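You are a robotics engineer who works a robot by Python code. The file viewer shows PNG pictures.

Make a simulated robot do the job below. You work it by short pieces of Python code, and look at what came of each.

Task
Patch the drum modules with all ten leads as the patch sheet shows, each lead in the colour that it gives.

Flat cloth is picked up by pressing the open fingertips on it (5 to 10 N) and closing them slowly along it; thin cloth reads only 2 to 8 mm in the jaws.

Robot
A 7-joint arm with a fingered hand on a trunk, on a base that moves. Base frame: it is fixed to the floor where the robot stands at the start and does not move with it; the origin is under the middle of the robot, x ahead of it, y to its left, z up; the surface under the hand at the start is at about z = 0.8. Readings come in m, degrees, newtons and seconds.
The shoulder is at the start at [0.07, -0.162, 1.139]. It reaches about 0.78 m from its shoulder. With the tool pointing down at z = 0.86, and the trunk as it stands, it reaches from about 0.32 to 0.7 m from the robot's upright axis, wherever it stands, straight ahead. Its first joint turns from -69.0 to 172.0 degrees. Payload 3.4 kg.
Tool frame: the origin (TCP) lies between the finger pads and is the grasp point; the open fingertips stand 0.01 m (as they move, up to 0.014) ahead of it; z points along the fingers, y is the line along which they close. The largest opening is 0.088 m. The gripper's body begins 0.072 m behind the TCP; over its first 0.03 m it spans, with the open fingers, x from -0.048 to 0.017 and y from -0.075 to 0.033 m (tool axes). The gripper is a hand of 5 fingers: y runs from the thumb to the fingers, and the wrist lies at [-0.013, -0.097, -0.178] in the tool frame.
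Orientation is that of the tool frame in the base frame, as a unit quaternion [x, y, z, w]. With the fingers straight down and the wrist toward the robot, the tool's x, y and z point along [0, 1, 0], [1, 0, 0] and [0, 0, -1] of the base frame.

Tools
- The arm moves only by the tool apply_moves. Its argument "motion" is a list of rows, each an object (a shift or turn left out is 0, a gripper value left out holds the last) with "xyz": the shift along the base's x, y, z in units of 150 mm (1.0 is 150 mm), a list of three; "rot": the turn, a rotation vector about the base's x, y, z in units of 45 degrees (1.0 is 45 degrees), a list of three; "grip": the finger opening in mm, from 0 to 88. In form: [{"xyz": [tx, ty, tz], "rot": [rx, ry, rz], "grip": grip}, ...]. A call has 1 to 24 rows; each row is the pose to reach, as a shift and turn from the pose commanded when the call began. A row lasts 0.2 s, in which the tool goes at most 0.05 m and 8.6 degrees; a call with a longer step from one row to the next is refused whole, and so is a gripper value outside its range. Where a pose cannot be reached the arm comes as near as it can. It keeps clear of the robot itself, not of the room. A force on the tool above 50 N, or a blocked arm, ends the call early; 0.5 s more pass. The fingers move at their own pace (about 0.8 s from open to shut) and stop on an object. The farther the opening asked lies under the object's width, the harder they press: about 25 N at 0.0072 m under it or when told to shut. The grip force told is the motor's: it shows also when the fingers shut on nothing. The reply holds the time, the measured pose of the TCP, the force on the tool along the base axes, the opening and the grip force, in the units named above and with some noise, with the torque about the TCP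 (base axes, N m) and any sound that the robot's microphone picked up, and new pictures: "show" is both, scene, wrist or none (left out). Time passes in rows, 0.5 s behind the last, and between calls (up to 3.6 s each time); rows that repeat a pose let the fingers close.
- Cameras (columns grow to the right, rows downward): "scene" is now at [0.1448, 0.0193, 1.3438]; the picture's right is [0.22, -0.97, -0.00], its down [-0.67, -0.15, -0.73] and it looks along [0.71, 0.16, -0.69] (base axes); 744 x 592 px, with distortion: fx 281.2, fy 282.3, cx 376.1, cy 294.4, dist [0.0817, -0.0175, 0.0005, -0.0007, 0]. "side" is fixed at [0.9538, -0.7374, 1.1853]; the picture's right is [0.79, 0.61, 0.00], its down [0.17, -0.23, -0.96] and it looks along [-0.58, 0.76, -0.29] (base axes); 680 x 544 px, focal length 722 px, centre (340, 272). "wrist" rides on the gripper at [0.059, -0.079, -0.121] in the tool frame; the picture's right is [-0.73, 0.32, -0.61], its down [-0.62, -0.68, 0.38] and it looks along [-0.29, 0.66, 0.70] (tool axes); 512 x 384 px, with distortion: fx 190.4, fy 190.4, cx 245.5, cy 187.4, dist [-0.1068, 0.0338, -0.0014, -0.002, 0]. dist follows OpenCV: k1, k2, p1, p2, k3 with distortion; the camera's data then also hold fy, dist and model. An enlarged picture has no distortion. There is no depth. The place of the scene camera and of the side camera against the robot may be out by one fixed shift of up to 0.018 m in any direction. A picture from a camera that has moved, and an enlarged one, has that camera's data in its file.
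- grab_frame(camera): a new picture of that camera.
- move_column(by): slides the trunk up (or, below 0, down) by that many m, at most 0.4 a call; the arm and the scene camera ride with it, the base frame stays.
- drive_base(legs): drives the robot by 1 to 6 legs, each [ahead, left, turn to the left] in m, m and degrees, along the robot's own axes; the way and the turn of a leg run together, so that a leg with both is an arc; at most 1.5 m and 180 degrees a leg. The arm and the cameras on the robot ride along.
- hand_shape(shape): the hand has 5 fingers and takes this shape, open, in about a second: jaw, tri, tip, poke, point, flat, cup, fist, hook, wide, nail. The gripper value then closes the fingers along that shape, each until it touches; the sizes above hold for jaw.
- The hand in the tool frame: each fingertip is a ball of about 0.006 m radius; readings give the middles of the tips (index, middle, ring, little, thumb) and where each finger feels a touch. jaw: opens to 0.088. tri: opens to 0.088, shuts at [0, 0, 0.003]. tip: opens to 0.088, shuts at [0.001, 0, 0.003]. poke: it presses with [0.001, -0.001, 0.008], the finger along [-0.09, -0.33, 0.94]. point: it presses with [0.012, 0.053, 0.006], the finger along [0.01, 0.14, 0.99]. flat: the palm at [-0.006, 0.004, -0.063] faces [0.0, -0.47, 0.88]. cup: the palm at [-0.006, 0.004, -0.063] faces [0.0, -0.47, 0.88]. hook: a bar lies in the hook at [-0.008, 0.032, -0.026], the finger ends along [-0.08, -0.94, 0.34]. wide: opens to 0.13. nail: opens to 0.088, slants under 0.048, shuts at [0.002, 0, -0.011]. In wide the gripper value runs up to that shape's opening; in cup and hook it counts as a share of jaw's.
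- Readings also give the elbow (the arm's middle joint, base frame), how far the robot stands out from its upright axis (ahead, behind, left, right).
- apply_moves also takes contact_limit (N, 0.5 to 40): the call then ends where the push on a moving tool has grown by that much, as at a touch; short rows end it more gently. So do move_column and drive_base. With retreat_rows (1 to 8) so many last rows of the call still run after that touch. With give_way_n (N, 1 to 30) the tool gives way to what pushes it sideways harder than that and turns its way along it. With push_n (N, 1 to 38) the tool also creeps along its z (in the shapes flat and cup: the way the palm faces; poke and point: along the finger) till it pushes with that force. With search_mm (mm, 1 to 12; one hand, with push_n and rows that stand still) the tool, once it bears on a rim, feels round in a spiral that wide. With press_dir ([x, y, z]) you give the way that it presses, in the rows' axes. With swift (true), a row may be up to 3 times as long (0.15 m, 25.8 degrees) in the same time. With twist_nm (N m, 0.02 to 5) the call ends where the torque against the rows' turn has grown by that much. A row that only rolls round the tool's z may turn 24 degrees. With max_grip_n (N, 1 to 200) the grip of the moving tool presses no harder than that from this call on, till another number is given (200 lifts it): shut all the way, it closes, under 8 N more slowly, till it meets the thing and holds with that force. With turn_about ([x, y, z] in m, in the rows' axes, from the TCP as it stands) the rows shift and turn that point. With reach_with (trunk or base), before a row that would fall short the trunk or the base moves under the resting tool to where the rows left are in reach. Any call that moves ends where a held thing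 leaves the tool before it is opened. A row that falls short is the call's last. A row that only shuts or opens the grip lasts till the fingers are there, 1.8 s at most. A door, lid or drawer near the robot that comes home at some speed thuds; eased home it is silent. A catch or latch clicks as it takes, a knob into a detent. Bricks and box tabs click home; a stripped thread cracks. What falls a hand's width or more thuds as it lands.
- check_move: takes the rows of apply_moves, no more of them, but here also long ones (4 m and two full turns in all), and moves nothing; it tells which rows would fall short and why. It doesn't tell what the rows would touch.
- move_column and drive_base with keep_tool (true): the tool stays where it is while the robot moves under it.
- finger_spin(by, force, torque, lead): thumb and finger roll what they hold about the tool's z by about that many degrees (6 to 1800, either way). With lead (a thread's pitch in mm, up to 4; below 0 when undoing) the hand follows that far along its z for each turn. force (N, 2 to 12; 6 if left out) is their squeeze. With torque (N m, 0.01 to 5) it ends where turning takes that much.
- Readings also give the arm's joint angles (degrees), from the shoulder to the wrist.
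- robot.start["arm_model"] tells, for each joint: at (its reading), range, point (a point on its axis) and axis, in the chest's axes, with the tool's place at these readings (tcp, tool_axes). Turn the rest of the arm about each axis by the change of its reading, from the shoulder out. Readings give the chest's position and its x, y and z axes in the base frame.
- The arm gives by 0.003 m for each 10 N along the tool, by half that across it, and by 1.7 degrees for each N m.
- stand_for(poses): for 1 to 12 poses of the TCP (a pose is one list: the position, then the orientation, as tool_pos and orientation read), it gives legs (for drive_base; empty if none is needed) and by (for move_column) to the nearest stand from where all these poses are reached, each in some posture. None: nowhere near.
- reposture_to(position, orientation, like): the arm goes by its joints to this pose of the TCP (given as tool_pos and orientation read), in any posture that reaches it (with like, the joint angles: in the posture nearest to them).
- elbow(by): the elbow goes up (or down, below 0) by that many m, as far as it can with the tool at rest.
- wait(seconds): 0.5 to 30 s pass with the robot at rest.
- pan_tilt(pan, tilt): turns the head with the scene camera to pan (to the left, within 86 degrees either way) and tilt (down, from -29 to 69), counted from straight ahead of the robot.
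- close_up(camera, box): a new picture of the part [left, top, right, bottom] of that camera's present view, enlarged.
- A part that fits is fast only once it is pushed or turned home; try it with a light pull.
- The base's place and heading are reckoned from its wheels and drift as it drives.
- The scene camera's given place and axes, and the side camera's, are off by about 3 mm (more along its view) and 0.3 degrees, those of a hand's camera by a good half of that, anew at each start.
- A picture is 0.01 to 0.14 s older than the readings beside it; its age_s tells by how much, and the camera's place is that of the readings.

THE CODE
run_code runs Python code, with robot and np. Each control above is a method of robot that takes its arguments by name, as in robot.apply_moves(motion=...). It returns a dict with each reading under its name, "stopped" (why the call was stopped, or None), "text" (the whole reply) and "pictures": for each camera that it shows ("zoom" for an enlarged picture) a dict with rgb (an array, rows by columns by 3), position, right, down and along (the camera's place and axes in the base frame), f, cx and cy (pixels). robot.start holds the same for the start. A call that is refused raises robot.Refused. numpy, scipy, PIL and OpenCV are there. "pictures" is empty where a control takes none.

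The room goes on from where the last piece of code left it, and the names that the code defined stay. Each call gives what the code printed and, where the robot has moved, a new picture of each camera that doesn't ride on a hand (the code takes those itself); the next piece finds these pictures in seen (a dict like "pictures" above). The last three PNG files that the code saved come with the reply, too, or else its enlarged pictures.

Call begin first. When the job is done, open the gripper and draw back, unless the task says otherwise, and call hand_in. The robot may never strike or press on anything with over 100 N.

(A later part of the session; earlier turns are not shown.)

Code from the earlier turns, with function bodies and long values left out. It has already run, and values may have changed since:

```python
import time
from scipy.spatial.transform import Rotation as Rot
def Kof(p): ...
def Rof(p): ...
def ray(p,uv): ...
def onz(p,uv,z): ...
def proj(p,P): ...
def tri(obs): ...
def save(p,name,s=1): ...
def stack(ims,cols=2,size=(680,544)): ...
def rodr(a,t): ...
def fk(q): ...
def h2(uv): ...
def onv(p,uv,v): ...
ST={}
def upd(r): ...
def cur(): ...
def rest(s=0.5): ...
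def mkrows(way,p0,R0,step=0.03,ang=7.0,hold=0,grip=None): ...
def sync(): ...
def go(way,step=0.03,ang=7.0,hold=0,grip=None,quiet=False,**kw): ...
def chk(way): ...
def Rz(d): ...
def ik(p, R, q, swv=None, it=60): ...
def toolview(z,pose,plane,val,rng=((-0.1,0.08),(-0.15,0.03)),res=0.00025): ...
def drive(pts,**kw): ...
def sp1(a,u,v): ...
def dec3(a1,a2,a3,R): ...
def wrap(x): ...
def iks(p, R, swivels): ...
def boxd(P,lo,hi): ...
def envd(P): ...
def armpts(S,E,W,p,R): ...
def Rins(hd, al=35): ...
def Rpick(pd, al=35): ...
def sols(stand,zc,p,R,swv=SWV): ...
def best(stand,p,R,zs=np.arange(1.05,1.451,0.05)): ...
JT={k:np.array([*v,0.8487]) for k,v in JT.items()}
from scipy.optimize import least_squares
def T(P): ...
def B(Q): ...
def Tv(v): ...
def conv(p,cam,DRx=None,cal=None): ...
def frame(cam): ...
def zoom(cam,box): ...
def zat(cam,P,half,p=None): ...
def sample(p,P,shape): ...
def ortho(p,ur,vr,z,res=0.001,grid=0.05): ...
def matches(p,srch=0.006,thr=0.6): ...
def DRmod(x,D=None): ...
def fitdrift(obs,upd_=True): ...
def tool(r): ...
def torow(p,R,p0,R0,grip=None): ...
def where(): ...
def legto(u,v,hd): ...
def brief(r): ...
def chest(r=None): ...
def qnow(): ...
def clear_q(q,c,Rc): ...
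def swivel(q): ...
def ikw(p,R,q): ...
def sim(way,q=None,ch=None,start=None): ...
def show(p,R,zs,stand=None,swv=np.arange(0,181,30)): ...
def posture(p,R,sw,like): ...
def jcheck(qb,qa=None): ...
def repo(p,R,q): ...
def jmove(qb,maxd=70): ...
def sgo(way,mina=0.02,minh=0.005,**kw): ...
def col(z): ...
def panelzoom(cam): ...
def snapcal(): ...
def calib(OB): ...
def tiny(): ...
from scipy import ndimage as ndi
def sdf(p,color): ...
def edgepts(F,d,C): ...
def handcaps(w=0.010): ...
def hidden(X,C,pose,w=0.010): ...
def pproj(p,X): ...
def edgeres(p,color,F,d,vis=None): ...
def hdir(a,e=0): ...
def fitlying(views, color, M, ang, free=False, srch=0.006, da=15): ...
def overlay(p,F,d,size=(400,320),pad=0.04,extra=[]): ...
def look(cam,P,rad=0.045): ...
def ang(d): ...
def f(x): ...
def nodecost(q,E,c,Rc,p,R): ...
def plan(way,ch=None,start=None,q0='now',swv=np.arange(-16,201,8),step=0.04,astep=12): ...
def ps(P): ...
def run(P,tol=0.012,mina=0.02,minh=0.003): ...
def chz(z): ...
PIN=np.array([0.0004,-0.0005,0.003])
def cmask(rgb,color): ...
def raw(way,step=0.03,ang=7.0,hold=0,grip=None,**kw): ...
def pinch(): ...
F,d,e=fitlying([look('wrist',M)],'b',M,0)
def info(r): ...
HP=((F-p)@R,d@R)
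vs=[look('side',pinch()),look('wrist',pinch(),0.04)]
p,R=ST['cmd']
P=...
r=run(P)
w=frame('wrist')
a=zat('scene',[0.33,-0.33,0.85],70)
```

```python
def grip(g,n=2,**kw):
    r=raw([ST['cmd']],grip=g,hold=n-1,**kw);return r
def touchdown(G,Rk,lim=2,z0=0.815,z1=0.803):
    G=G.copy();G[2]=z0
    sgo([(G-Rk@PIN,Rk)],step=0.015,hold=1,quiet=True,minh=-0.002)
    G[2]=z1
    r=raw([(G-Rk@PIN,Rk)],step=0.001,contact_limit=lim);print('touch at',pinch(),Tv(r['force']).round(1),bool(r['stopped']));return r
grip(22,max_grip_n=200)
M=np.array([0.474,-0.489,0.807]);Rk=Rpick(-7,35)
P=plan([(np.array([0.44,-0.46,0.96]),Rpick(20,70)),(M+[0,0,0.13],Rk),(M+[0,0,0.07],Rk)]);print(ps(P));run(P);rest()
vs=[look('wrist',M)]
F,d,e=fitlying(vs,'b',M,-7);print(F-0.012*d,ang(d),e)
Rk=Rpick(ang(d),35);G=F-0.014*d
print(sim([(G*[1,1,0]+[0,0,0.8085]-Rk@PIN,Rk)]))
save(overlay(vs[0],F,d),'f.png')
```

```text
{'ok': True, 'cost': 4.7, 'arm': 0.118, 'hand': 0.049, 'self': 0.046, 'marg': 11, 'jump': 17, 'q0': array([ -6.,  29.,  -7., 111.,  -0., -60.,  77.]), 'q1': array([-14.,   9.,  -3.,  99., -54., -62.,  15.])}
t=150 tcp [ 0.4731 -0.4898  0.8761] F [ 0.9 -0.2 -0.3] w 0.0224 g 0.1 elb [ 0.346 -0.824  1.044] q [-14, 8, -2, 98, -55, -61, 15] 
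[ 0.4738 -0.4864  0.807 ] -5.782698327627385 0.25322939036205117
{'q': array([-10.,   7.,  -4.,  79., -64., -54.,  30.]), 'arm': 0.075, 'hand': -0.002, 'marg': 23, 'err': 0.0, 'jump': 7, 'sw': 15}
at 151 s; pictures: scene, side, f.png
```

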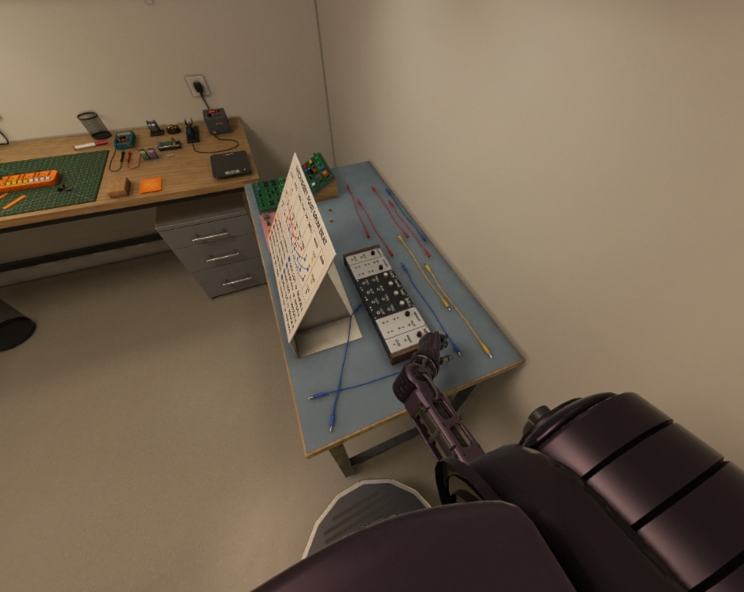

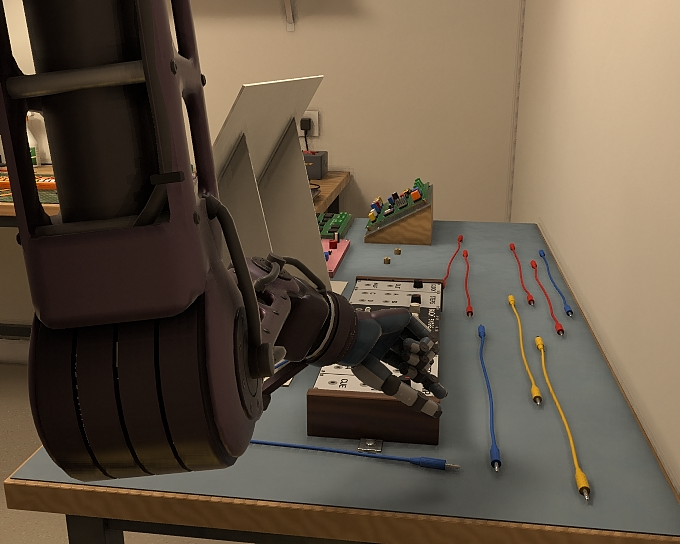

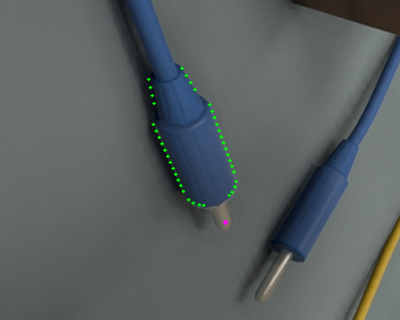

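```python
Rk=Rpick(ang(d),90);G=F-0.014*d+[0,-0.002,0]
P=plan([(G+[0,0,0.06]-Rk@PIN,Rk)]);print(ps(P));run(P);grip(19)
r=touchdown(G,Rk);info(r)
r=grip(0,4);info(r)
r=rest(0.6);info(r)
p,R=cur();HP=((F-p)@R,d@R);print('plug in tool',HP)
p,R=ST['cmd']
r=raw([(p+[0,-0.005,0.02],R),(p+[0,-0.03,0.05],R)],step=0.008,hold=1);info(r)
r=rest(1);info(r)
vs=[look('side',pinch()),look('wrist',pinch(),0.04)]
p,R=cur()
save(stack([overlay(v,p+R@HP[0],R@HP[1],(680,544),0.045) for v in vs],2,(680,544)),'f.png')
```

```text
{'ok': True, 'cost': 1.6, 'arm': 0.173, 'hand': 0.057, 'self': 0.059, 'marg': 19, 'jump': 17, 'q0': array([-16.,  13.,  -2., 104., -39., -62.,  14.]), 'q1': array([-22.,  32.,   9., 104.,  26., -48.,  11.])}
t=154 tcp [ 0.4715 -0.4879  0.8698] F [0.6 0.2 0.3] w 0.0224 g 0.1 elb [ 0.469 -0.844  1.096] q [-23, 31, 9, 105, 25, -48, 12] 
touch at [ 0.4715 -0.4871  0.8109] [-0.6 -0.1  1.9] True
w 0.0206 g 0.1 F [-0.6 -0.1  1.9] tips [-0.0004, 0.0153, 0.0026] [-0.0001, -0.0162, 0.0025] touch [[0.0008, 0.0168, 0.0096], None, None, None, None] stopped in row 8: the force on the tool changed by as much as was asked; the commanded pose now lies on the row's line, as far along as the tool got
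w 0.0000 g 20.6 F [-0.8  0.8  0.7] tips [0.0018, -0.0027, 0.0012] [-0.0068, 0.0003, 0.0002] touch None stopped in row 4: the held thing left the tool; the commanded pose is now the measured one
w 0.0000 g 25.0 F [0.1 0.6 1.7] tips [0.0048, -0.0164, -0.0048] [-0.0051, 0.0084, -0.0041] touch [[0.0059, -0.0125, -0.0022], None, None, None, None] 
plug in tool (array([-0.0125,  0.0002,  0.0077]), array([-1.    ,  0.0028,  0.0022]))
w 0.0000 g 24.9 F [ 0.6 -0.   0.6] tips [0.0022, -0.0042, 0.0018] [-0.0051, 0.0003, 0.0023] touch None 
w 0.0000 g 25.0 F [ 0.2 -0.3 -0. ] tips [0.0022, -0.0042, 0.0018] [-0.0051, 0.0003, 0.0023] touch None
at 165 s; pictures: scene, side, f.png
```

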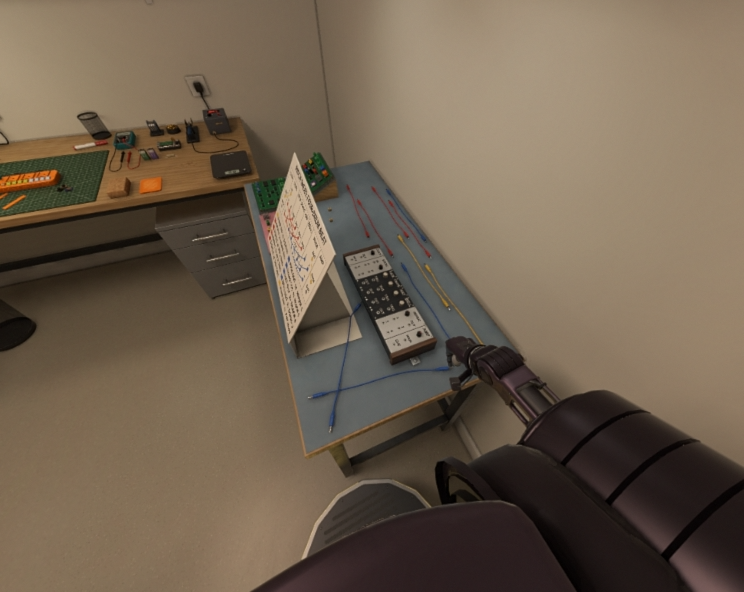

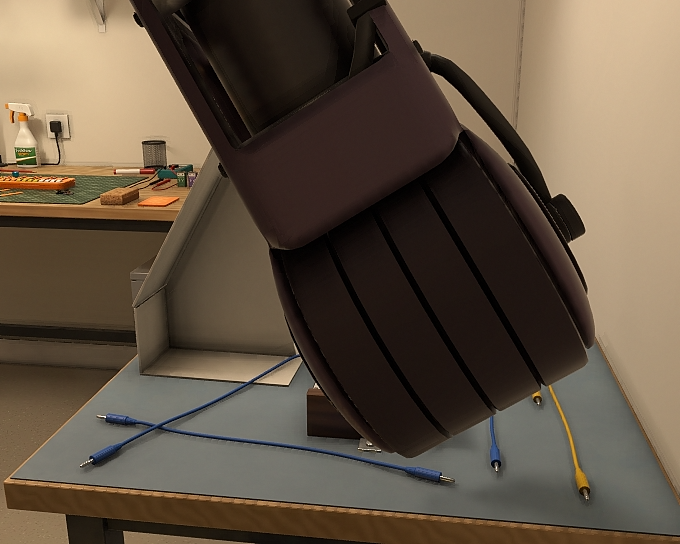

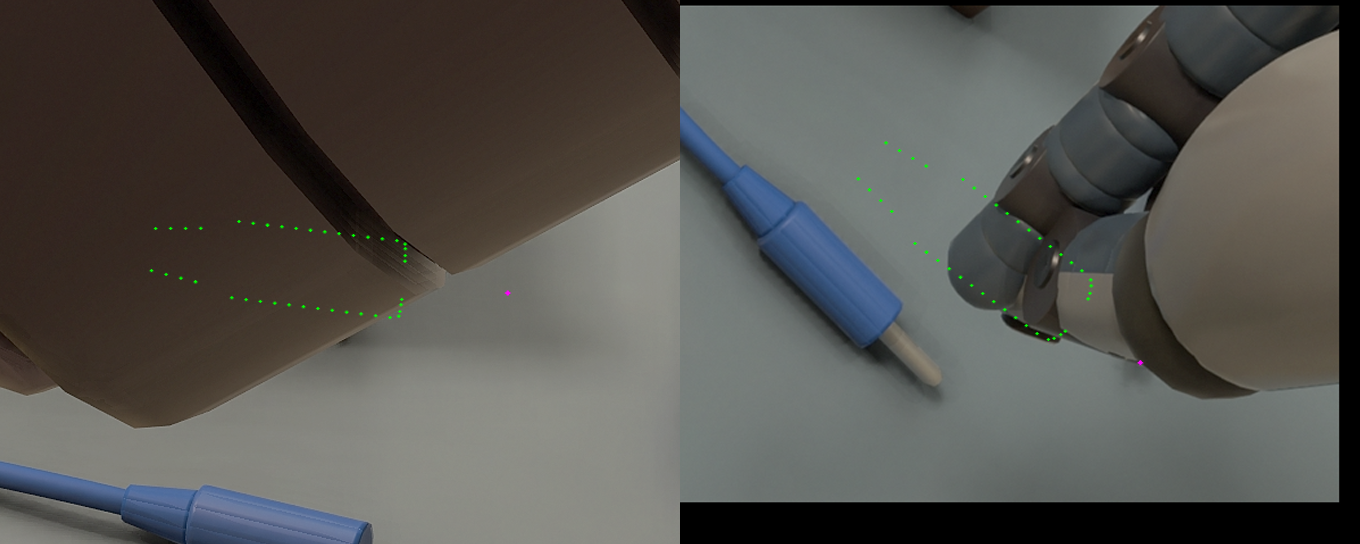

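```python
grip(30,max_grip_n=5)
p,R=ST['cmd'];go([(p+[0,0,0.03],R)],quiet=True)
r=upd(robot.hand_shape(shape='nail'));r=grip(21,4);info(r);rest()
def find(color,views,near,rad=0.06,z=0.807):
    # barrels in an ortho picture: thick blobs of the colour
    p=views[0];res=0.0005;O=ortho(p,(near[0]-rad,near[0]+rad),(near[1]-rad,near[1]+rad),z,res,0);m=cmask(O,color)
    dt=ndi.distance_transform_edt(ndi.binary_closing(m,iterations=2))*res;out=[]
    lab,n=ndi.label(dt>max(0.0036,dt.max()*0.7))
    for i in range(1,n+1):
        ys,xs=np.nonzero(lab==i)
        if len(ys)<30: continue
        X=np.c_[near[0]+rad-ys*res,near[1]+rad-xs*res];c=X.mean(0);w,v=np.linalg.eigh(np.cov(X.T));a=v[:,1]
        def cnt(s):
            Q=c+np.outer(np.linspace(0.016,0.03,15)*s,a);return ndi.map_coordinates(dt,[(near[0]+rad-Q[:,0])/res,(near[1]+rad-Q[:,1])/res],order=0).sum()
        if cnt(1)>cnt(-1): a=-a
        F,d,e=fitlying(views,color,np.array([*c,z]),ang(a),srch=0.004,da=8);out.append((np.linalg.norm((F-0.012*d)[:2]-near[:2]),F,d,e))
    out.sort(key=lambda o:o[0]);return [o[1:] for o in out]
M=np.array([0.47,-0.515,0.807]);v=look('wrist',M,0.05);L=find('b',[v],M);F,d,e=L[0];print(F-0.012*d,ang(d),e)
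NP=np.array([0.0015,0,-0.011])
Rk=Rpick(ang(d),90);G=F-0.014*d;G[2]=0.85
P=plan([(G-Rk@NP,Rk)],swv=np.arange(80,140,8));print(ps(P));run(P,tol=0.03)
r=rest();info(r)
save(stack([overlay(v,F,d),look('side',M+[0,0,0.02],0.06)],2,(500,400)),'f.png')
```

```text
w 0.0208 g 0.0 F [ 0.2 -0.1 -0.5] tips [0.0023, 0.0168, -0.0099] [0.0021, -0.0169, -0.0108] touch None 
[ 0.4695 -0.5071  0.807 ] -16.046501099193325 0.25511595338309667
{'ok': True, 'cost': 2.0, 'arm': 0.115, 'hand': 0.052, 'self': 0.135, 'marg': 36, 'jump': 32, 'q0': array([-28.,  46.,  -5., 108.,  12., -43.,  46.]), 'q1': array([-23.,  46., -12., 102.,   4., -42.,  57.])}
t=174 tcp [ 0.4683 -0.5064  0.8386] F [ 0.3 -0.8 -0.3] w 0.0208 g 0.2 elb [ 0.515 -0.831  1.129] q [-24, 44, -10, 103, 5, -42, 54] 
w 0.0208 g 0.1 F [-0.2  0.  -0.4] tips [0.0023, 0.0168, -0.0099] [0.0021, -0.0169, -0.0108] touch None
at 175 s; pictures: scene, side, f.png
```

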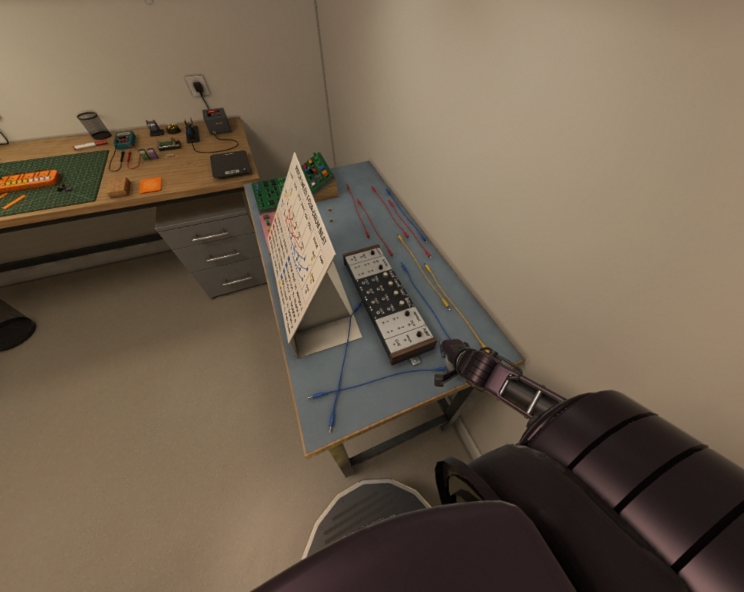

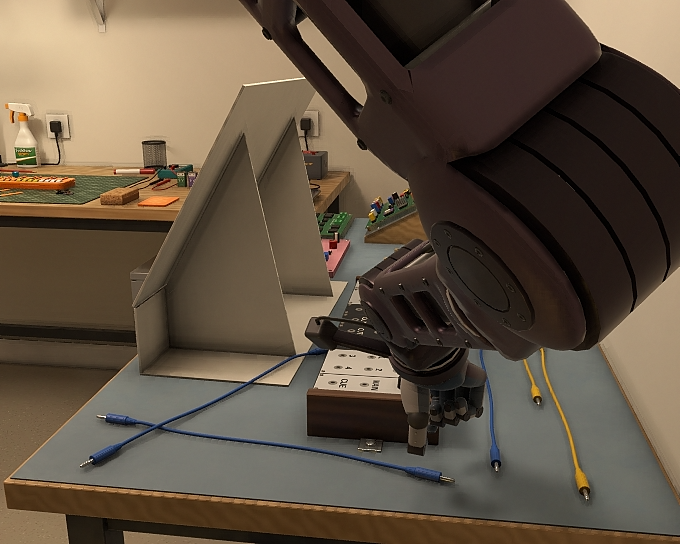

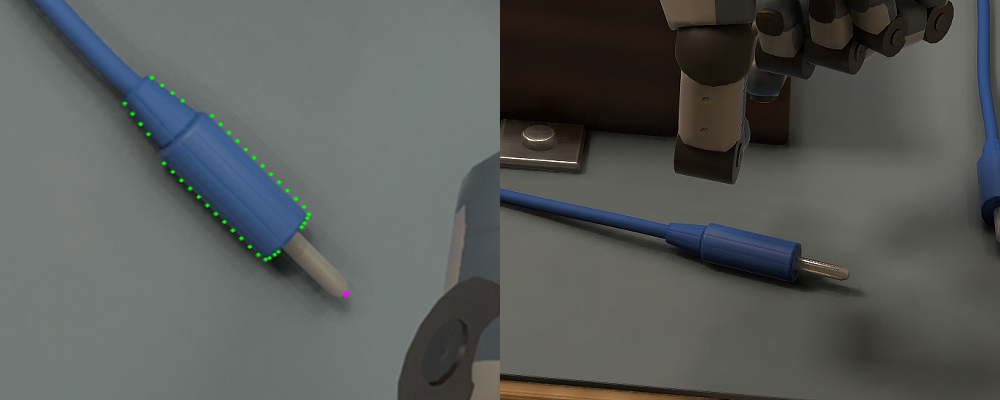

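```python
G[2]=0.817;go([(G-Rk@NP,Rk)],step=0.015,quiet=True)
G[2]=0.802;r=raw([(G-Rk@NP,Rk)],step=0.001,contact_limit=3);info(r);print(cur()[0]+Rk@NP)
r=grip(0,6,max_grip_n=5,push_n=3);info(r)
r=rest(0.6);info(r)
p,R=cur();HP=((F-p)@R,d@R);print('plug in tool',HP)
ims=[]
p0,R0=cur()
for dz in (0.03,0.08):
    r=raw([(p0+[0,0,dz],R0)],step=0.008,hold=2);info(r)
    p,R=cur();ims+=[overlay(v,p+R@HP[0],R@HP[1],(500,400),0.045) for v in [look('side',p),look('wrist',p,0.04)]]
save(stack(ims,2,(500,400)),'f.png')
```

```text
w 0.0203 g 0.0 F [-0.1  0.5  1.5] tips [0.002, 0.0156, -0.0101] [0.0007, -0.0167, -0.011] touch [[0.0047, 0.0133, -0.0046], None, None, None, None] stopped in row 11: the force on the tool changed by as much as was asked; the commanded pose now lies on the row's line, as far along as the tool got
[ 0.4682 -0.5055  0.8105]
w 0.0053 g 4.7 F [ 0.  -1.   3.3] tips [0.0038, 0.0057, -0.0122] [0.002, -0.0121, -0.0119] touch [[0.0039, 0.0047, -0.0091], None, None, None, [0.0021, -0.0066, -0.011]] 
w 0.0052 g 5.0 F [ 0.7 -0.8  3.7] tips [0.0038, 0.0057, -0.0122] [0.002, -0.0121, -0.0119] touch [[0.0038, 0.004, -0.0095], None, None, None, [0.0025, -0.0076, -0.011]] 
plug in tool (array([-0.0123, -0.0003, -0.0096]), array([-1.    , -0.0036, -0.004 ]))
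w 0.0047 g 5.0 F [-0.3 -0.7 -0.3] tips [0.0037, 0.0056, -0.0092] [0.002, -0.0121, -0.0119] touch [[0.0032, 0.0023, -0.0099], None, None, None, [0.0011, -0.0074, -0.01]] 
w 0.0047 g 5.6 F [ 1.1 -0.2 -0.1] tips [0.0037, 0.0056, -0.0092] [0.002, -0.0121, -0.0119] touch [[0.0028, 0.0022, -0.01], None, None, None, [0.0013, -0.0071, -0.0089]]
at 186 s; pictures: scene, side, f.png
```

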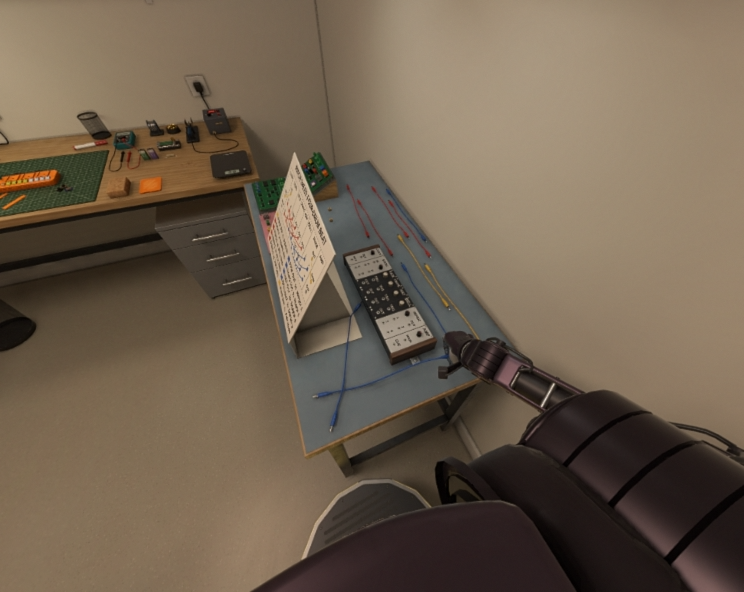

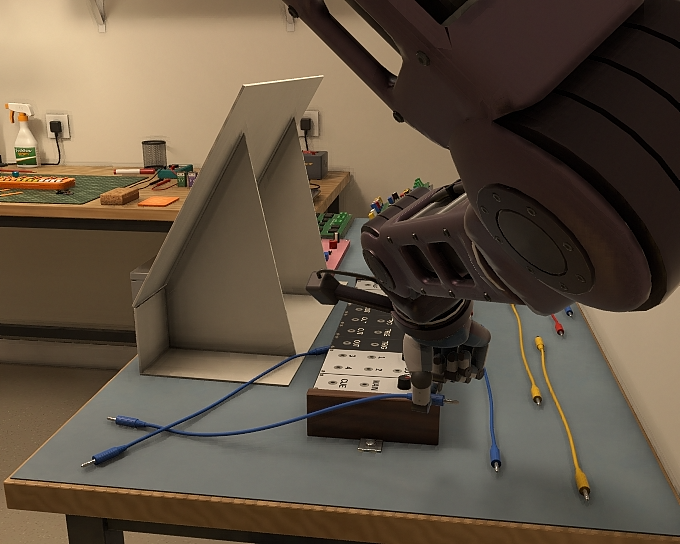

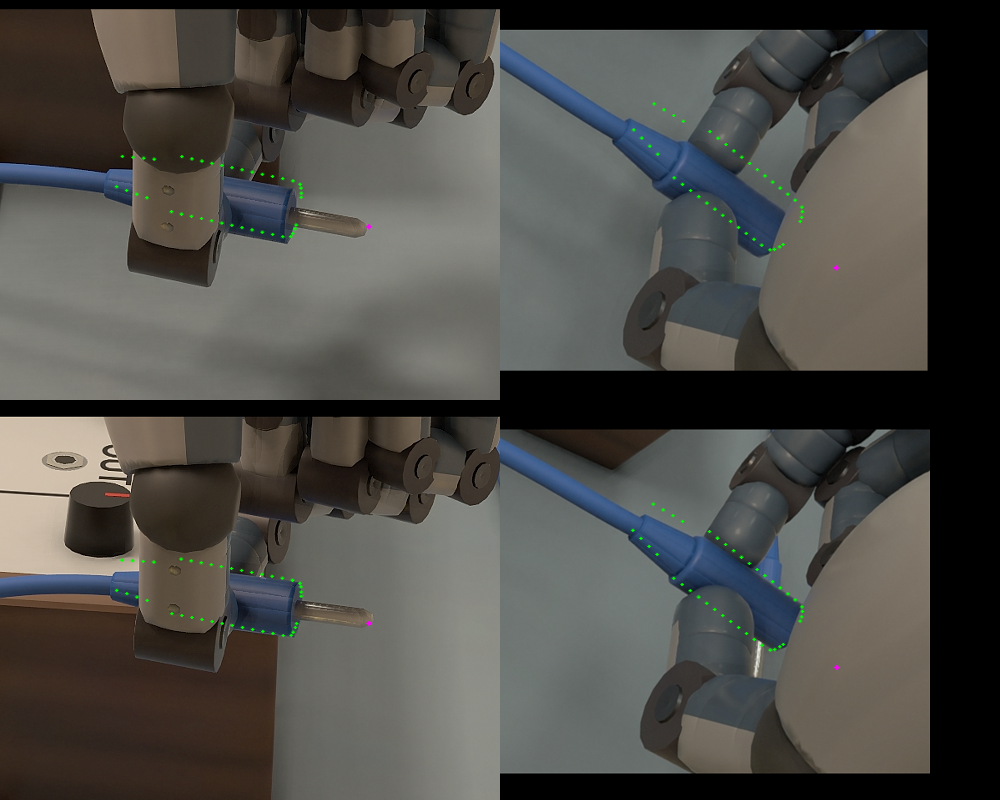

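```python
def handcaps(w=0.010):
    if ST['r']['shape']=='nail':
        L=[((1,-11,-11),(2,-29,-13),7),((2,-29,-13),(4,-34,-40),8),((4,-34,-40),(8,-22,-75),12),((2,9,-10),(3,22,-11),6.3),((3,22,-11),(4,38,-25),6.5),((4,38,-25),(7,27,-66),7)]
    else:
        e=max(w,0.004)/2-0.005
        L=[((0,-11.5-e*1e3,3),(0,-20-e*700,-14),7),((0,-20-e*700,-14),(3,-26,-41),8),((3,-26,-41),(8,-22,-75),12),
       ((0,11+e*1e3,3),(1,17+e*800,-8),6.3),((1,17+e*800,-8),(3,24+e*500,-24),6.5),((3,24+e*500,-24),(7,27,-66),7)]
    L+=[((-11,25,-23),(-8,2,-24),6.5),((-8,2,-24),(-7,-3,-40),6),((-11,25,-23),(-9,27,-66),7),
       ((-26,21,-27),(-22,-2,-29),6.5),((-22,-2,-29),(-20,-6,-46),6),((-26,21,-27),(-26,23,-66),7),
       ((-38,12,-36),(-33,-3,-36),6.5),((-33,-3,-36),(-31,-7,-52),6),((-38,12,-36),(-40,16,-68),7),
       ((8,-22,-62),(8,-22,-80),14),((-12,5,-75),(-12,-30,-100),30),((-12,-30,-100),(-13,-97,-178),38)]
    P=[];r=[]
    for a,b,rr in L:
        a=np.array(a)/1e3;b=np.array(b)/1e3;n=int(np.linalg.norm(b-a)/(rr*0.0005))+2
        P+=list(np.linspace(a,b,n));r+=[rr/1e3]*n
    return np.array(P),np.array(r)
def alpha(d): return np.degrees(np.arctan2(-d[0],d[2]))
def beta(d): return np.degrees(np.arcsin(d[1]))
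def mkd(a,b): a=np.radians(a);b=np.radians(b);return np.array([-np.sin(a)*np.cos(b),np.sin(b),np.cos(a)*np.cos(b)])
def fithand(views,color,HP,da=20,sig=0.7):
    F0,d0=HP;c0=F0-0.015*d0;x0=np.r_[c0*1e3,alpha(d0),beta(d0),np.zeros(2*len(views))]
    def un(x): d=mkd(x[3],x[4]);return x[:3]/1e3+0.015*d,d
    def world(x,i):
        F,d=un(x);p,R=views[i]['pose'];return p+R@F+(x[5+2*i]*views[i]['right']+x[6+2*i]*views[i]['down'])/1e3,R@d
    def getvis(x): return [~hidden(edgepts(*world(x,i),v['position']),v['position'],v['pose'],v['w']) for i,v in enumerate(views)]
    def f(x,vis): return np.r_[np.concatenate([edgeres(v,color,*world(x,i),vis[i]) for i,v in enumerate(views)])]
    def pri(x): return np.r_[x[5:]/sig*0.5,(x[:3]-x0[:3])/6*0.5,(x[4]-x0[4])/20*0.5]
    res=[]
    for a in np.linspace(-da,da,5):
      for s0 in (-3,0,3):
        x=x0.copy();x[3]+=a;x[:3]+=s0*mkd(x[3],x[4])
        for it in range(2):
            vis=getvis(x);g=lambda x:np.r_[f(x,vis),pri(x)]
            def jac(x): return np.array([(g(x+0.05*e)-g(x-0.05*e))/0.1 for e in np.eye(len(x))]).T
            s=least_squares(g,x,jac=jac,loss='cauchy',f_scale=0.6,max_nfev=8);x=s.x
        n=sum(v.sum() for v in vis);res.append(((s.cost+0.3)/max(n,1),x,n))
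    sc,x,n=min(res,key=lambda r:r[0]);F,d=un(x)
    ST['fit']=[world(x,i) for i in range(len(views))]
    print('in hand: F',(F*1e3).round(1),'tip',((F+0.014*d)*1e3).round(1),'alpha %.1f beta %.1f'%(x[3],x[4]),'n',n,'score %.3f'%sc,'offs',x[5:].round(1))
    return F,d
def see(color,cams=('side','wrist'),da=20,size=(400,320)):
    global HP
    p,R=cur();X=p+R@(HP[0]-0.008*HP[1]);vs=[look(c,X,0.04) for c in cams];HP=fithand(vs,color,HP,da);ST['vs']=vs
    return [overlay(v,*w,size) for v,w in zip(vs,ST['fit'])]
t0=time.time();ims=see('b');print(time.time()-t0)
r=rest(8);info(r);see('b')
p0,R0=ST['cmd'];G0=p0+R0@NP
for k,a in enumerate((25,50)):
    R=Rot.from_rotvec(R0[:,1]*np.radians(a)).as_matrix()@R0
    if (R@HP[1])[2]>(R0@HP[1])[2]: R=Rot.from_rotvec(-R0[:,1]*np.radians(a)).as_matrix()@R0
    r=sgo([(G0+[-0.02*(k+1),-0.01,0.0]-R@NP,R)],ang=3,hold=2);info(r);ims+=see('b')
save(stack(ims,2,(400,320)),'f.png')
```

```text
in hand: F [-12.3   0.5  -9.1] tip [-26.3   1.8  -9.3] alpha 90.5 beta 5.4 n 36 score 0.051 offs [-0.5 -0.   0.4  0.2]
11.103894710540771
w 0.0044 g 5.1 F [-1.1 -0.1 -0.7] tips [0.0032, 0.0066, -0.0104] [0.0025, -0.0119, -0.0107] touch [[0.0027, 0.0018, -0.01], None, None, None, [0.0022, -0.0073, -0.0097]] 
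in hand: F [-12.    1.4  -8.3] tip [-25.9   3.1  -8.1] alpha 88.9 beta 6.9 n 37 score 0.049 offs [-0.6 -0.   0.3  0.2]
t=200 tcp [ 0.4445 -0.5158  0.8776] F [0.3 0.1 0.3] w 0.0044 g 4.7 elb [ 0.552 -0.844  1.18 ] q [-34, 54, -6, 104, 30, -18, 56] 
w 0.0044 g 4.7 F [0.3 0.1 0.3] tips [0.0032, 0.0066, -0.0104] [0.0025, -0.0119, -0.0107] touch [[0.0034, 0.003, -0.0103], None, None, None, [0.0025, -0.0075, -0.01]] 
in hand: F [-12.1  -2.5  -9.5] tip [-26.1  -2.2 -10.4] alpha 93.6 beta 1.0 n 40 score 0.039 offs [ 0.5 -0.5 -1.   0.5]
t=203 tcp [ 0.4197 -0.5134  0.8809] F [ 0.2 -0.7 -0.2] w 0.0044 g 5.0 elb [ 0.577 -0.792  1.197] q [-19, 64, -36, 89, 41, 20, 71] 
w 0.0044 g 5.0 F [ 0.2 -0.7 -0.2] tips [0.0032, 0.0066, -0.0104] [0.0025, -0.0119, -0.0107] touch [[0.0036, 0.0025, -0.0094], None, None, None, [0.0021, -0.0068, -0.0101]] 
in hand: F [-14.2  -0.3  -6.9] tip [-28.1   1.3  -6.3] alpha 87.5 beta 6.8 n 28 score 0.042 offs [ 0.2 -0.1 -0.1  0.2]
at 203 s; pictures: scene, side, f.png
```

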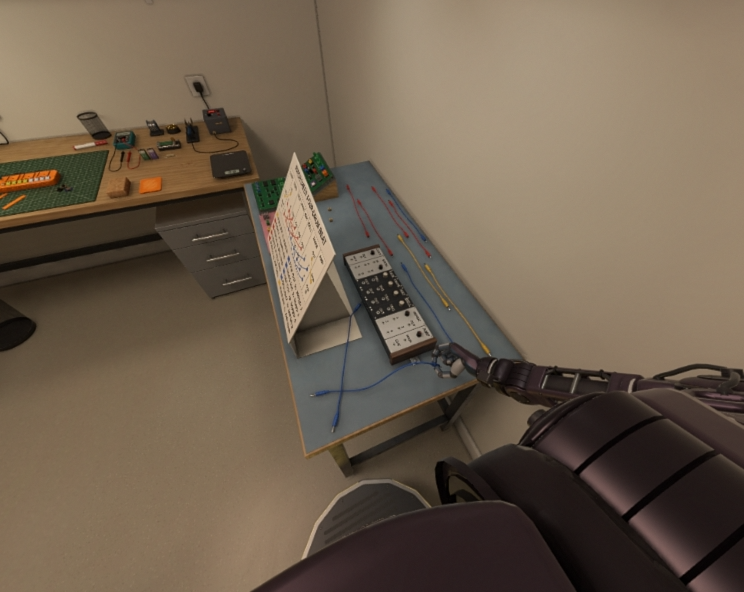

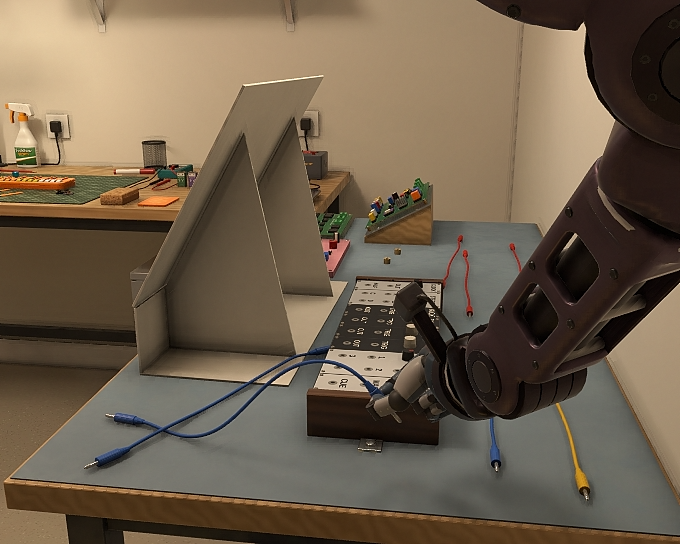

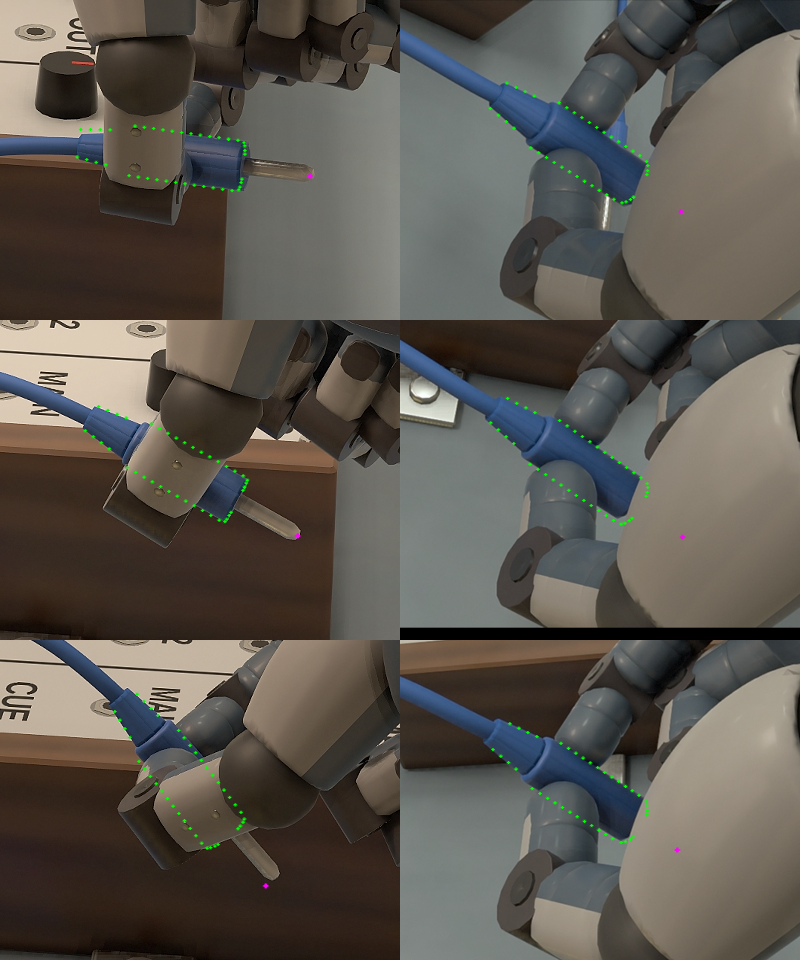

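```python
HP=(np.array([-0.012,-0.001,-0.009]),mkd(90,4))
def laydown(M,a,al=90,z=0.8085):
    # M: where the pinch point comes, a: heading of the pin
    R=Rpick(a,al);G=np.array([M[0],M[1],0.816])
    sgo([(G+[0,0,0.02]-R@NP,R),(G-R@NP,R)],step=0.015,ang=5,quiet=True,minh=-0.002)
    G[2]=0.804;r=raw([(G-R@NP,R)],step=0.002,contact_limit=1.5)
    p,R=ST['cmd'];r=raw([(p+[0,0,0.0007],R)],grip=22,hold=3)
    p,R=ST['cmd'];r=raw([(p+[0,0,0.05],R)],step=0.012);brief(r)
p,R=ST['cmd']
sgo([(np.array([0.46,-0.52,0.87]),Rpick(-5,90))],ang=5)
laydown((0.475,-0.52),-3)
r=upd(robot.hand_shape(shape='tip'));grip(22,4);rest();sync()
M=np.array([0.477,-0.52,0.807]);v=look('wrist',M,0.05);L=find('b',[v],M);F,d,e=L[0];print(F-0.012*d,ang(d),e)
save(overlay(v,F,d),'f.png')
```

```text
t=208 tcp [ 0.4597 -0.5203  0.8694] F [ 0.7  0.  -0.1] w 0.0044 g 5.1 elb [ 0.545 -0.837  1.16 ] q [-30, 51, -8, 110, 12, -40, 47] 
t=214 tcp [ 0.4755 -0.5204  0.8495] F [ 1.   0.2 -0.9] w 0.0223 g 0.1 elb [ 0.546 -0.834  1.163] q [-28, 52, -10, 104, 14, -33, 44] 
[ 0.4735 -0.5208  0.807 ] -0.22473915272096326 0.4205771105351338
at 218 s; pictures: scene, side, f.png
```

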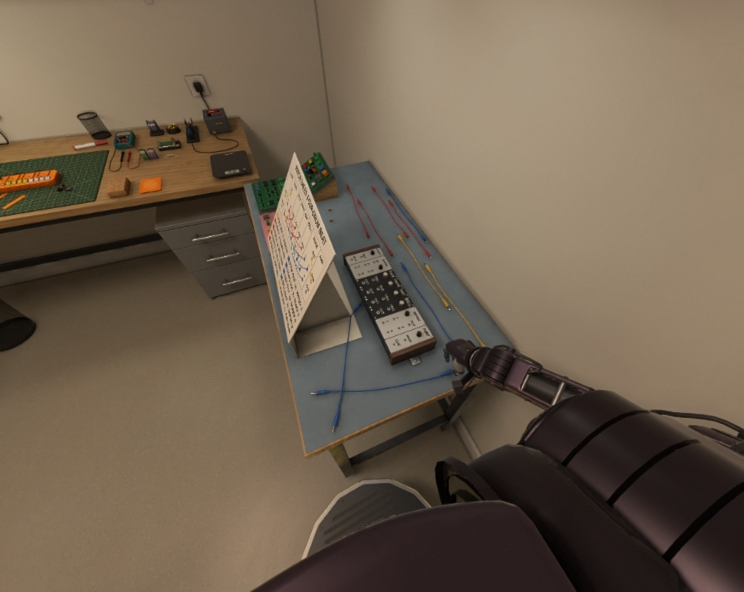

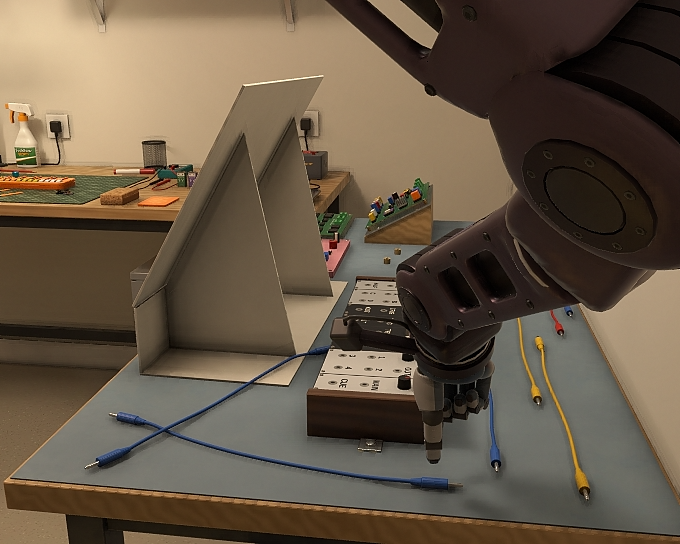

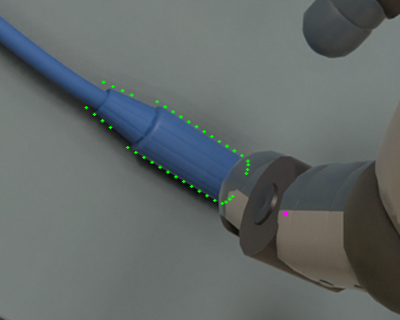

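```python
M=F-0.012*d;Rk=Rpick(ang(d),33)
P=plan([(M+[0,0,0.11],Rpick(ang(d),60)),(M+[0,0,0.10],Rk),(M+[0,0,0.06],Rk)]);print(ps(P));run(P,tol=0.02);rest()
v=look('wrist',M);F,d,e=fitlying([v],'b',M,ang(d));print(F-0.012*d,ang(d),e)
G=F-0.016*d;Rk=Rpick(ang(d),33)
r=touchdown(G,Rk);info(r)
r=grip(0,8,max_grip_n=6);info(r)
r=rest(0.6);info(r)
p,R=cur();HP=((F-p)@R,d@R);print('plug in tool',HP)
def shot(cams=('side','wrist'),size=(400,320)):
    p,R=cur();X=p+R@(HP[0]-0.008*HP[1]);return [overlay(look(c,X,0.04),p+R@HP[0],R@HP[1],size) for c in cams]
ims=shot()
p0,R0=ST['cmd']
for dz in (0.02,0.07):
    r=raw([(p0+[0,0,dz],R0)],step=0.008,hold=2);info(r);ims+=shot()
save(stack(ims,2,(400,320)),'f.png')
```

```text
{'ok': True, 'cost': 2.7, 'arm': 0.115, 'hand': 0.062, 'self': 0.062, 'marg': 13, 'jump': 14, 'q0': array([-29.,  46.,  -6., 111.,   6., -46.,  38.]), 'q1': array([-21.,  18., -12., 101., -55., -63.,  24.])}
t=221 tcp [ 0.4725 -0.5212  0.8667] F [ 0.5 -0.2  0.2] w 0.0238 g 0.0 elb [ 0.393 -0.858  1.061] q [-22, 17, -11, 101, -55, -62, 23] 
[ 0.4784 -0.519   0.807 ] -0.28756238776721854 0.2234328737062171
touch at [ 0.475  -0.5183  0.809 ] [ 0.2 -0.6  2.1] True
w 0.0213 g 0.0 F [ 0.2 -0.6  2.1] tips [0.0004, 0.0176, 0.0031] [-0.0002, -0.0177, 0.0038] touch [[0.0032, 0.0177, 0.0104], None, None, None, [0.0028, -0.0212, 0.0104]] stopped in row 9: the force on the tool changed by as much as was asked; the commanded pose now lies on the row's line, as far along as the tool got
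w 0.0061 g 5.7 F [0.5 0.6 2.8] tips [0.0012, 0.0085, 0.0044] [0.0001, -0.0083, 0.0024] touch [[0.0023, 0.0081, 0.0058], None, None, None, [0.0014, -0.004, 0.0035]] 
w 0.0062 g 5.7 F [0.1 0.5 2.3] tips [0.0012, 0.0085, 0.0044] [0.0001, -0.0083, 0.0024] touch [[0.0022, 0.0083, 0.006], None, None, None, [0.0008, -0.0043, 0.003]] 
plug in tool (array([-0.0066, -0.0013,  0.0181]), array([-0.5436, -0.0024,  0.8393]))
w 0.0043 g 2.7 F [-0.2  0.3  0.1] tips [0.0012, 0.0085, 0.0044] [-0.0001, -0.009, 0.0017] touch [[0.0005, 0.005, 0.0043], None, None, None, [0.0006, -0.0035, 0.0034]] 
w 0.0043 g 3.7 F [-0.9  0.8  0.2] tips [0.0012, 0.0085, 0.0044] [-0.0001, -0.009, 0.0017] touch [[0.0008, 0.0051, 0.004], None, None, None, [0.001, -0.0039, 0.0025]]
at 232 s; pictures: scene, side, f.png
```

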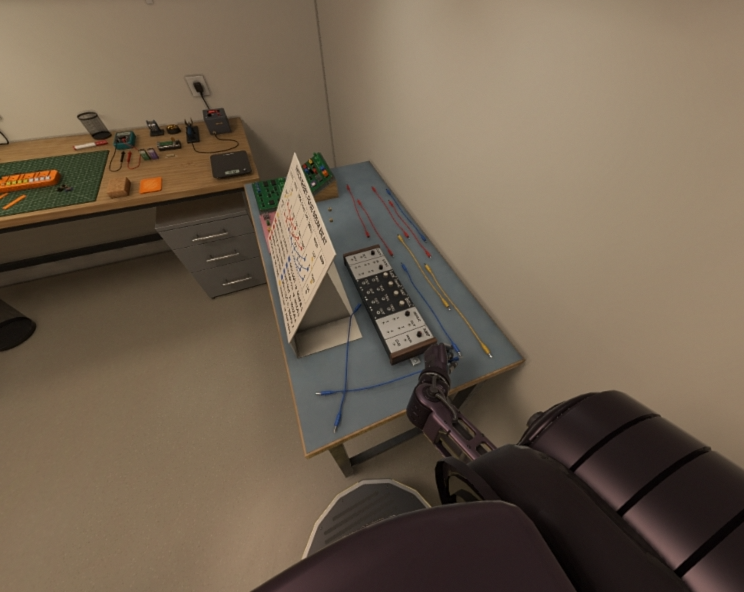

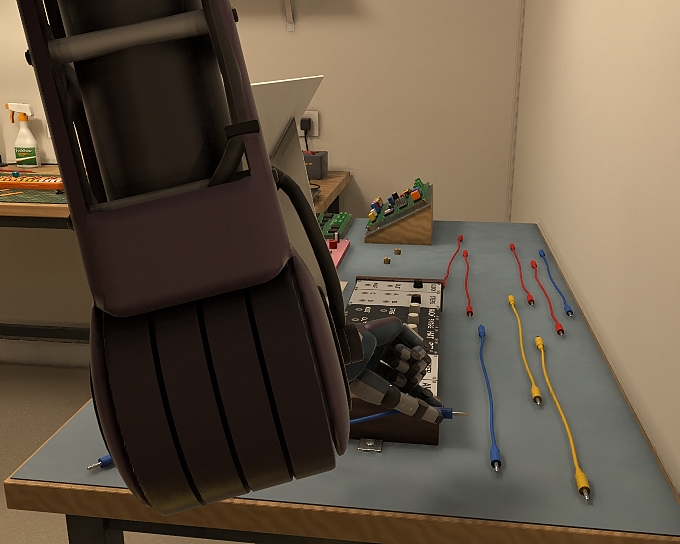

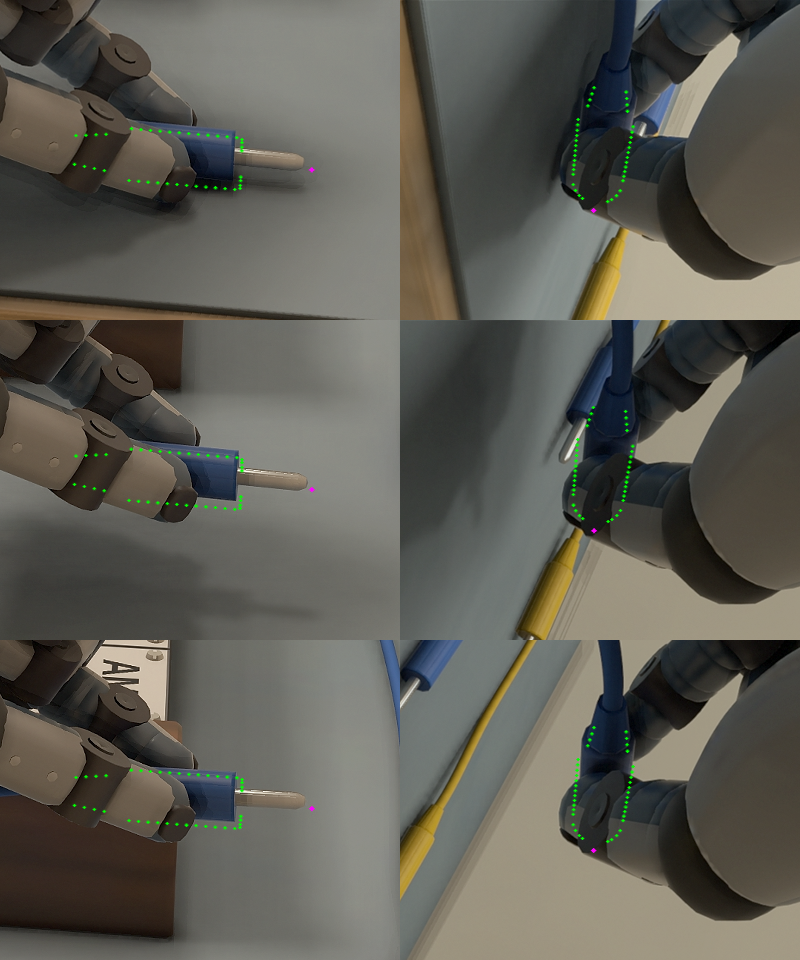

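```python
r=grip(0,5,max_grip_n=7);info(r)
p0,R0=ST['cmd'];G0=p0+R0@PIN;R1=Rins(85,33);G1=np.array([0.40,-0.49,0.90])
rv=Rot.from_matrix(R1@R0.T).as_rotvec();print(np.degrees(np.linalg.norm(rv)))
ims=[]
for a in (0.25,0.5,0.75,1):
    R=Rot.from_rotvec(rv*a).as_matrix()@R0;G=G0+(G1-G0)*a
    print(sim([(G-R@PIN,R)]))
    r=sgo([(G-R@PIN,R)],ang=4,hold=1,quiet=True);info(r);ims+=shot(('wrist',))
save(stack(ims,4,(400,320)),'f.png')
```

```text
w 0.0043 g 2.8 F [0. 0. 0.] tips [0.0012, 0.0085, 0.0044] [-0.0001, -0.009, 0.0017] touch [[0.0012, 0.0059, 0.0033], None, None, None, [0.0013, -0.004, 0.0033]] 
101.58075998761012
{'q': array([-22.,  14.,  -2., 112., -40., -61.,  27.]), 'arm': 0.158, 'hand': 0.075, 'marg': 19, 'err': 0.0, 'jump': 4, 'sw': 25}
w 0.0043 g 3.6 F [ 0.1  1.1 -0.1] tips [0.0012, 0.0085, 0.0044] [-0.0001, -0.009, 0.0017] touch [[0.0006, 0.0046, 0.0044], None, None, None, [0.0001, -0.0034, 0.0027]] 
{'q': array([-24.,  10.,   5., 117., -25., -59.,  36.]), 'arm': 0.188, 'hand': 0.091, 'marg': 20, 'err': 0.0, 'jump': 4, 'sw': 23}
w 0.0043 g 3.4 F [-0.4 -0.3  0.7] tips [0.0012, 0.0085, 0.0044] [-0.0001, -0.009, 0.0017] touch [[0.0013, 0.0046, 0.0039], None, None, None, [0.0001, -0.0036, 0.0027]] 
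{'q': array([-26.,  10.,  10., 118., -11., -54.,  50.]), 'arm': 0.207, 'hand': 0.102, 'marg': 22, 'err': 0.0, 'jump': 4, 'sw': 26}
w 0.0043 g 2.8 F [0.5 0.1 0.4] tips [0.0012, 0.0085, 0.0044] [-0.0001, -0.009, 0.0017] touch [[0.0011, 0.0049, 0.0039], None, None, None, [0.0007, -0.0036, 0.0029]] 
{'q': array([-28.,   9.,  13., 117.,  -0., -45.,  66.]), 'arm': 0.207, 'hand': 0.101, 'marg': 25, 'err': 0.0, 'jump': 3, 'sw': 30}
w 0.0045 g 3.3 F [0.1 0.2 0.2] tips [0.0012, 0.0085, 0.0044] [-0.0001, -0.009, 0.0017] touch [[0.0011, 0.0048, 0.0039], None, None, None, [0.0018, -0.0041, 0.0033]]
at 243 s; pictures: scene, side, f.png
```

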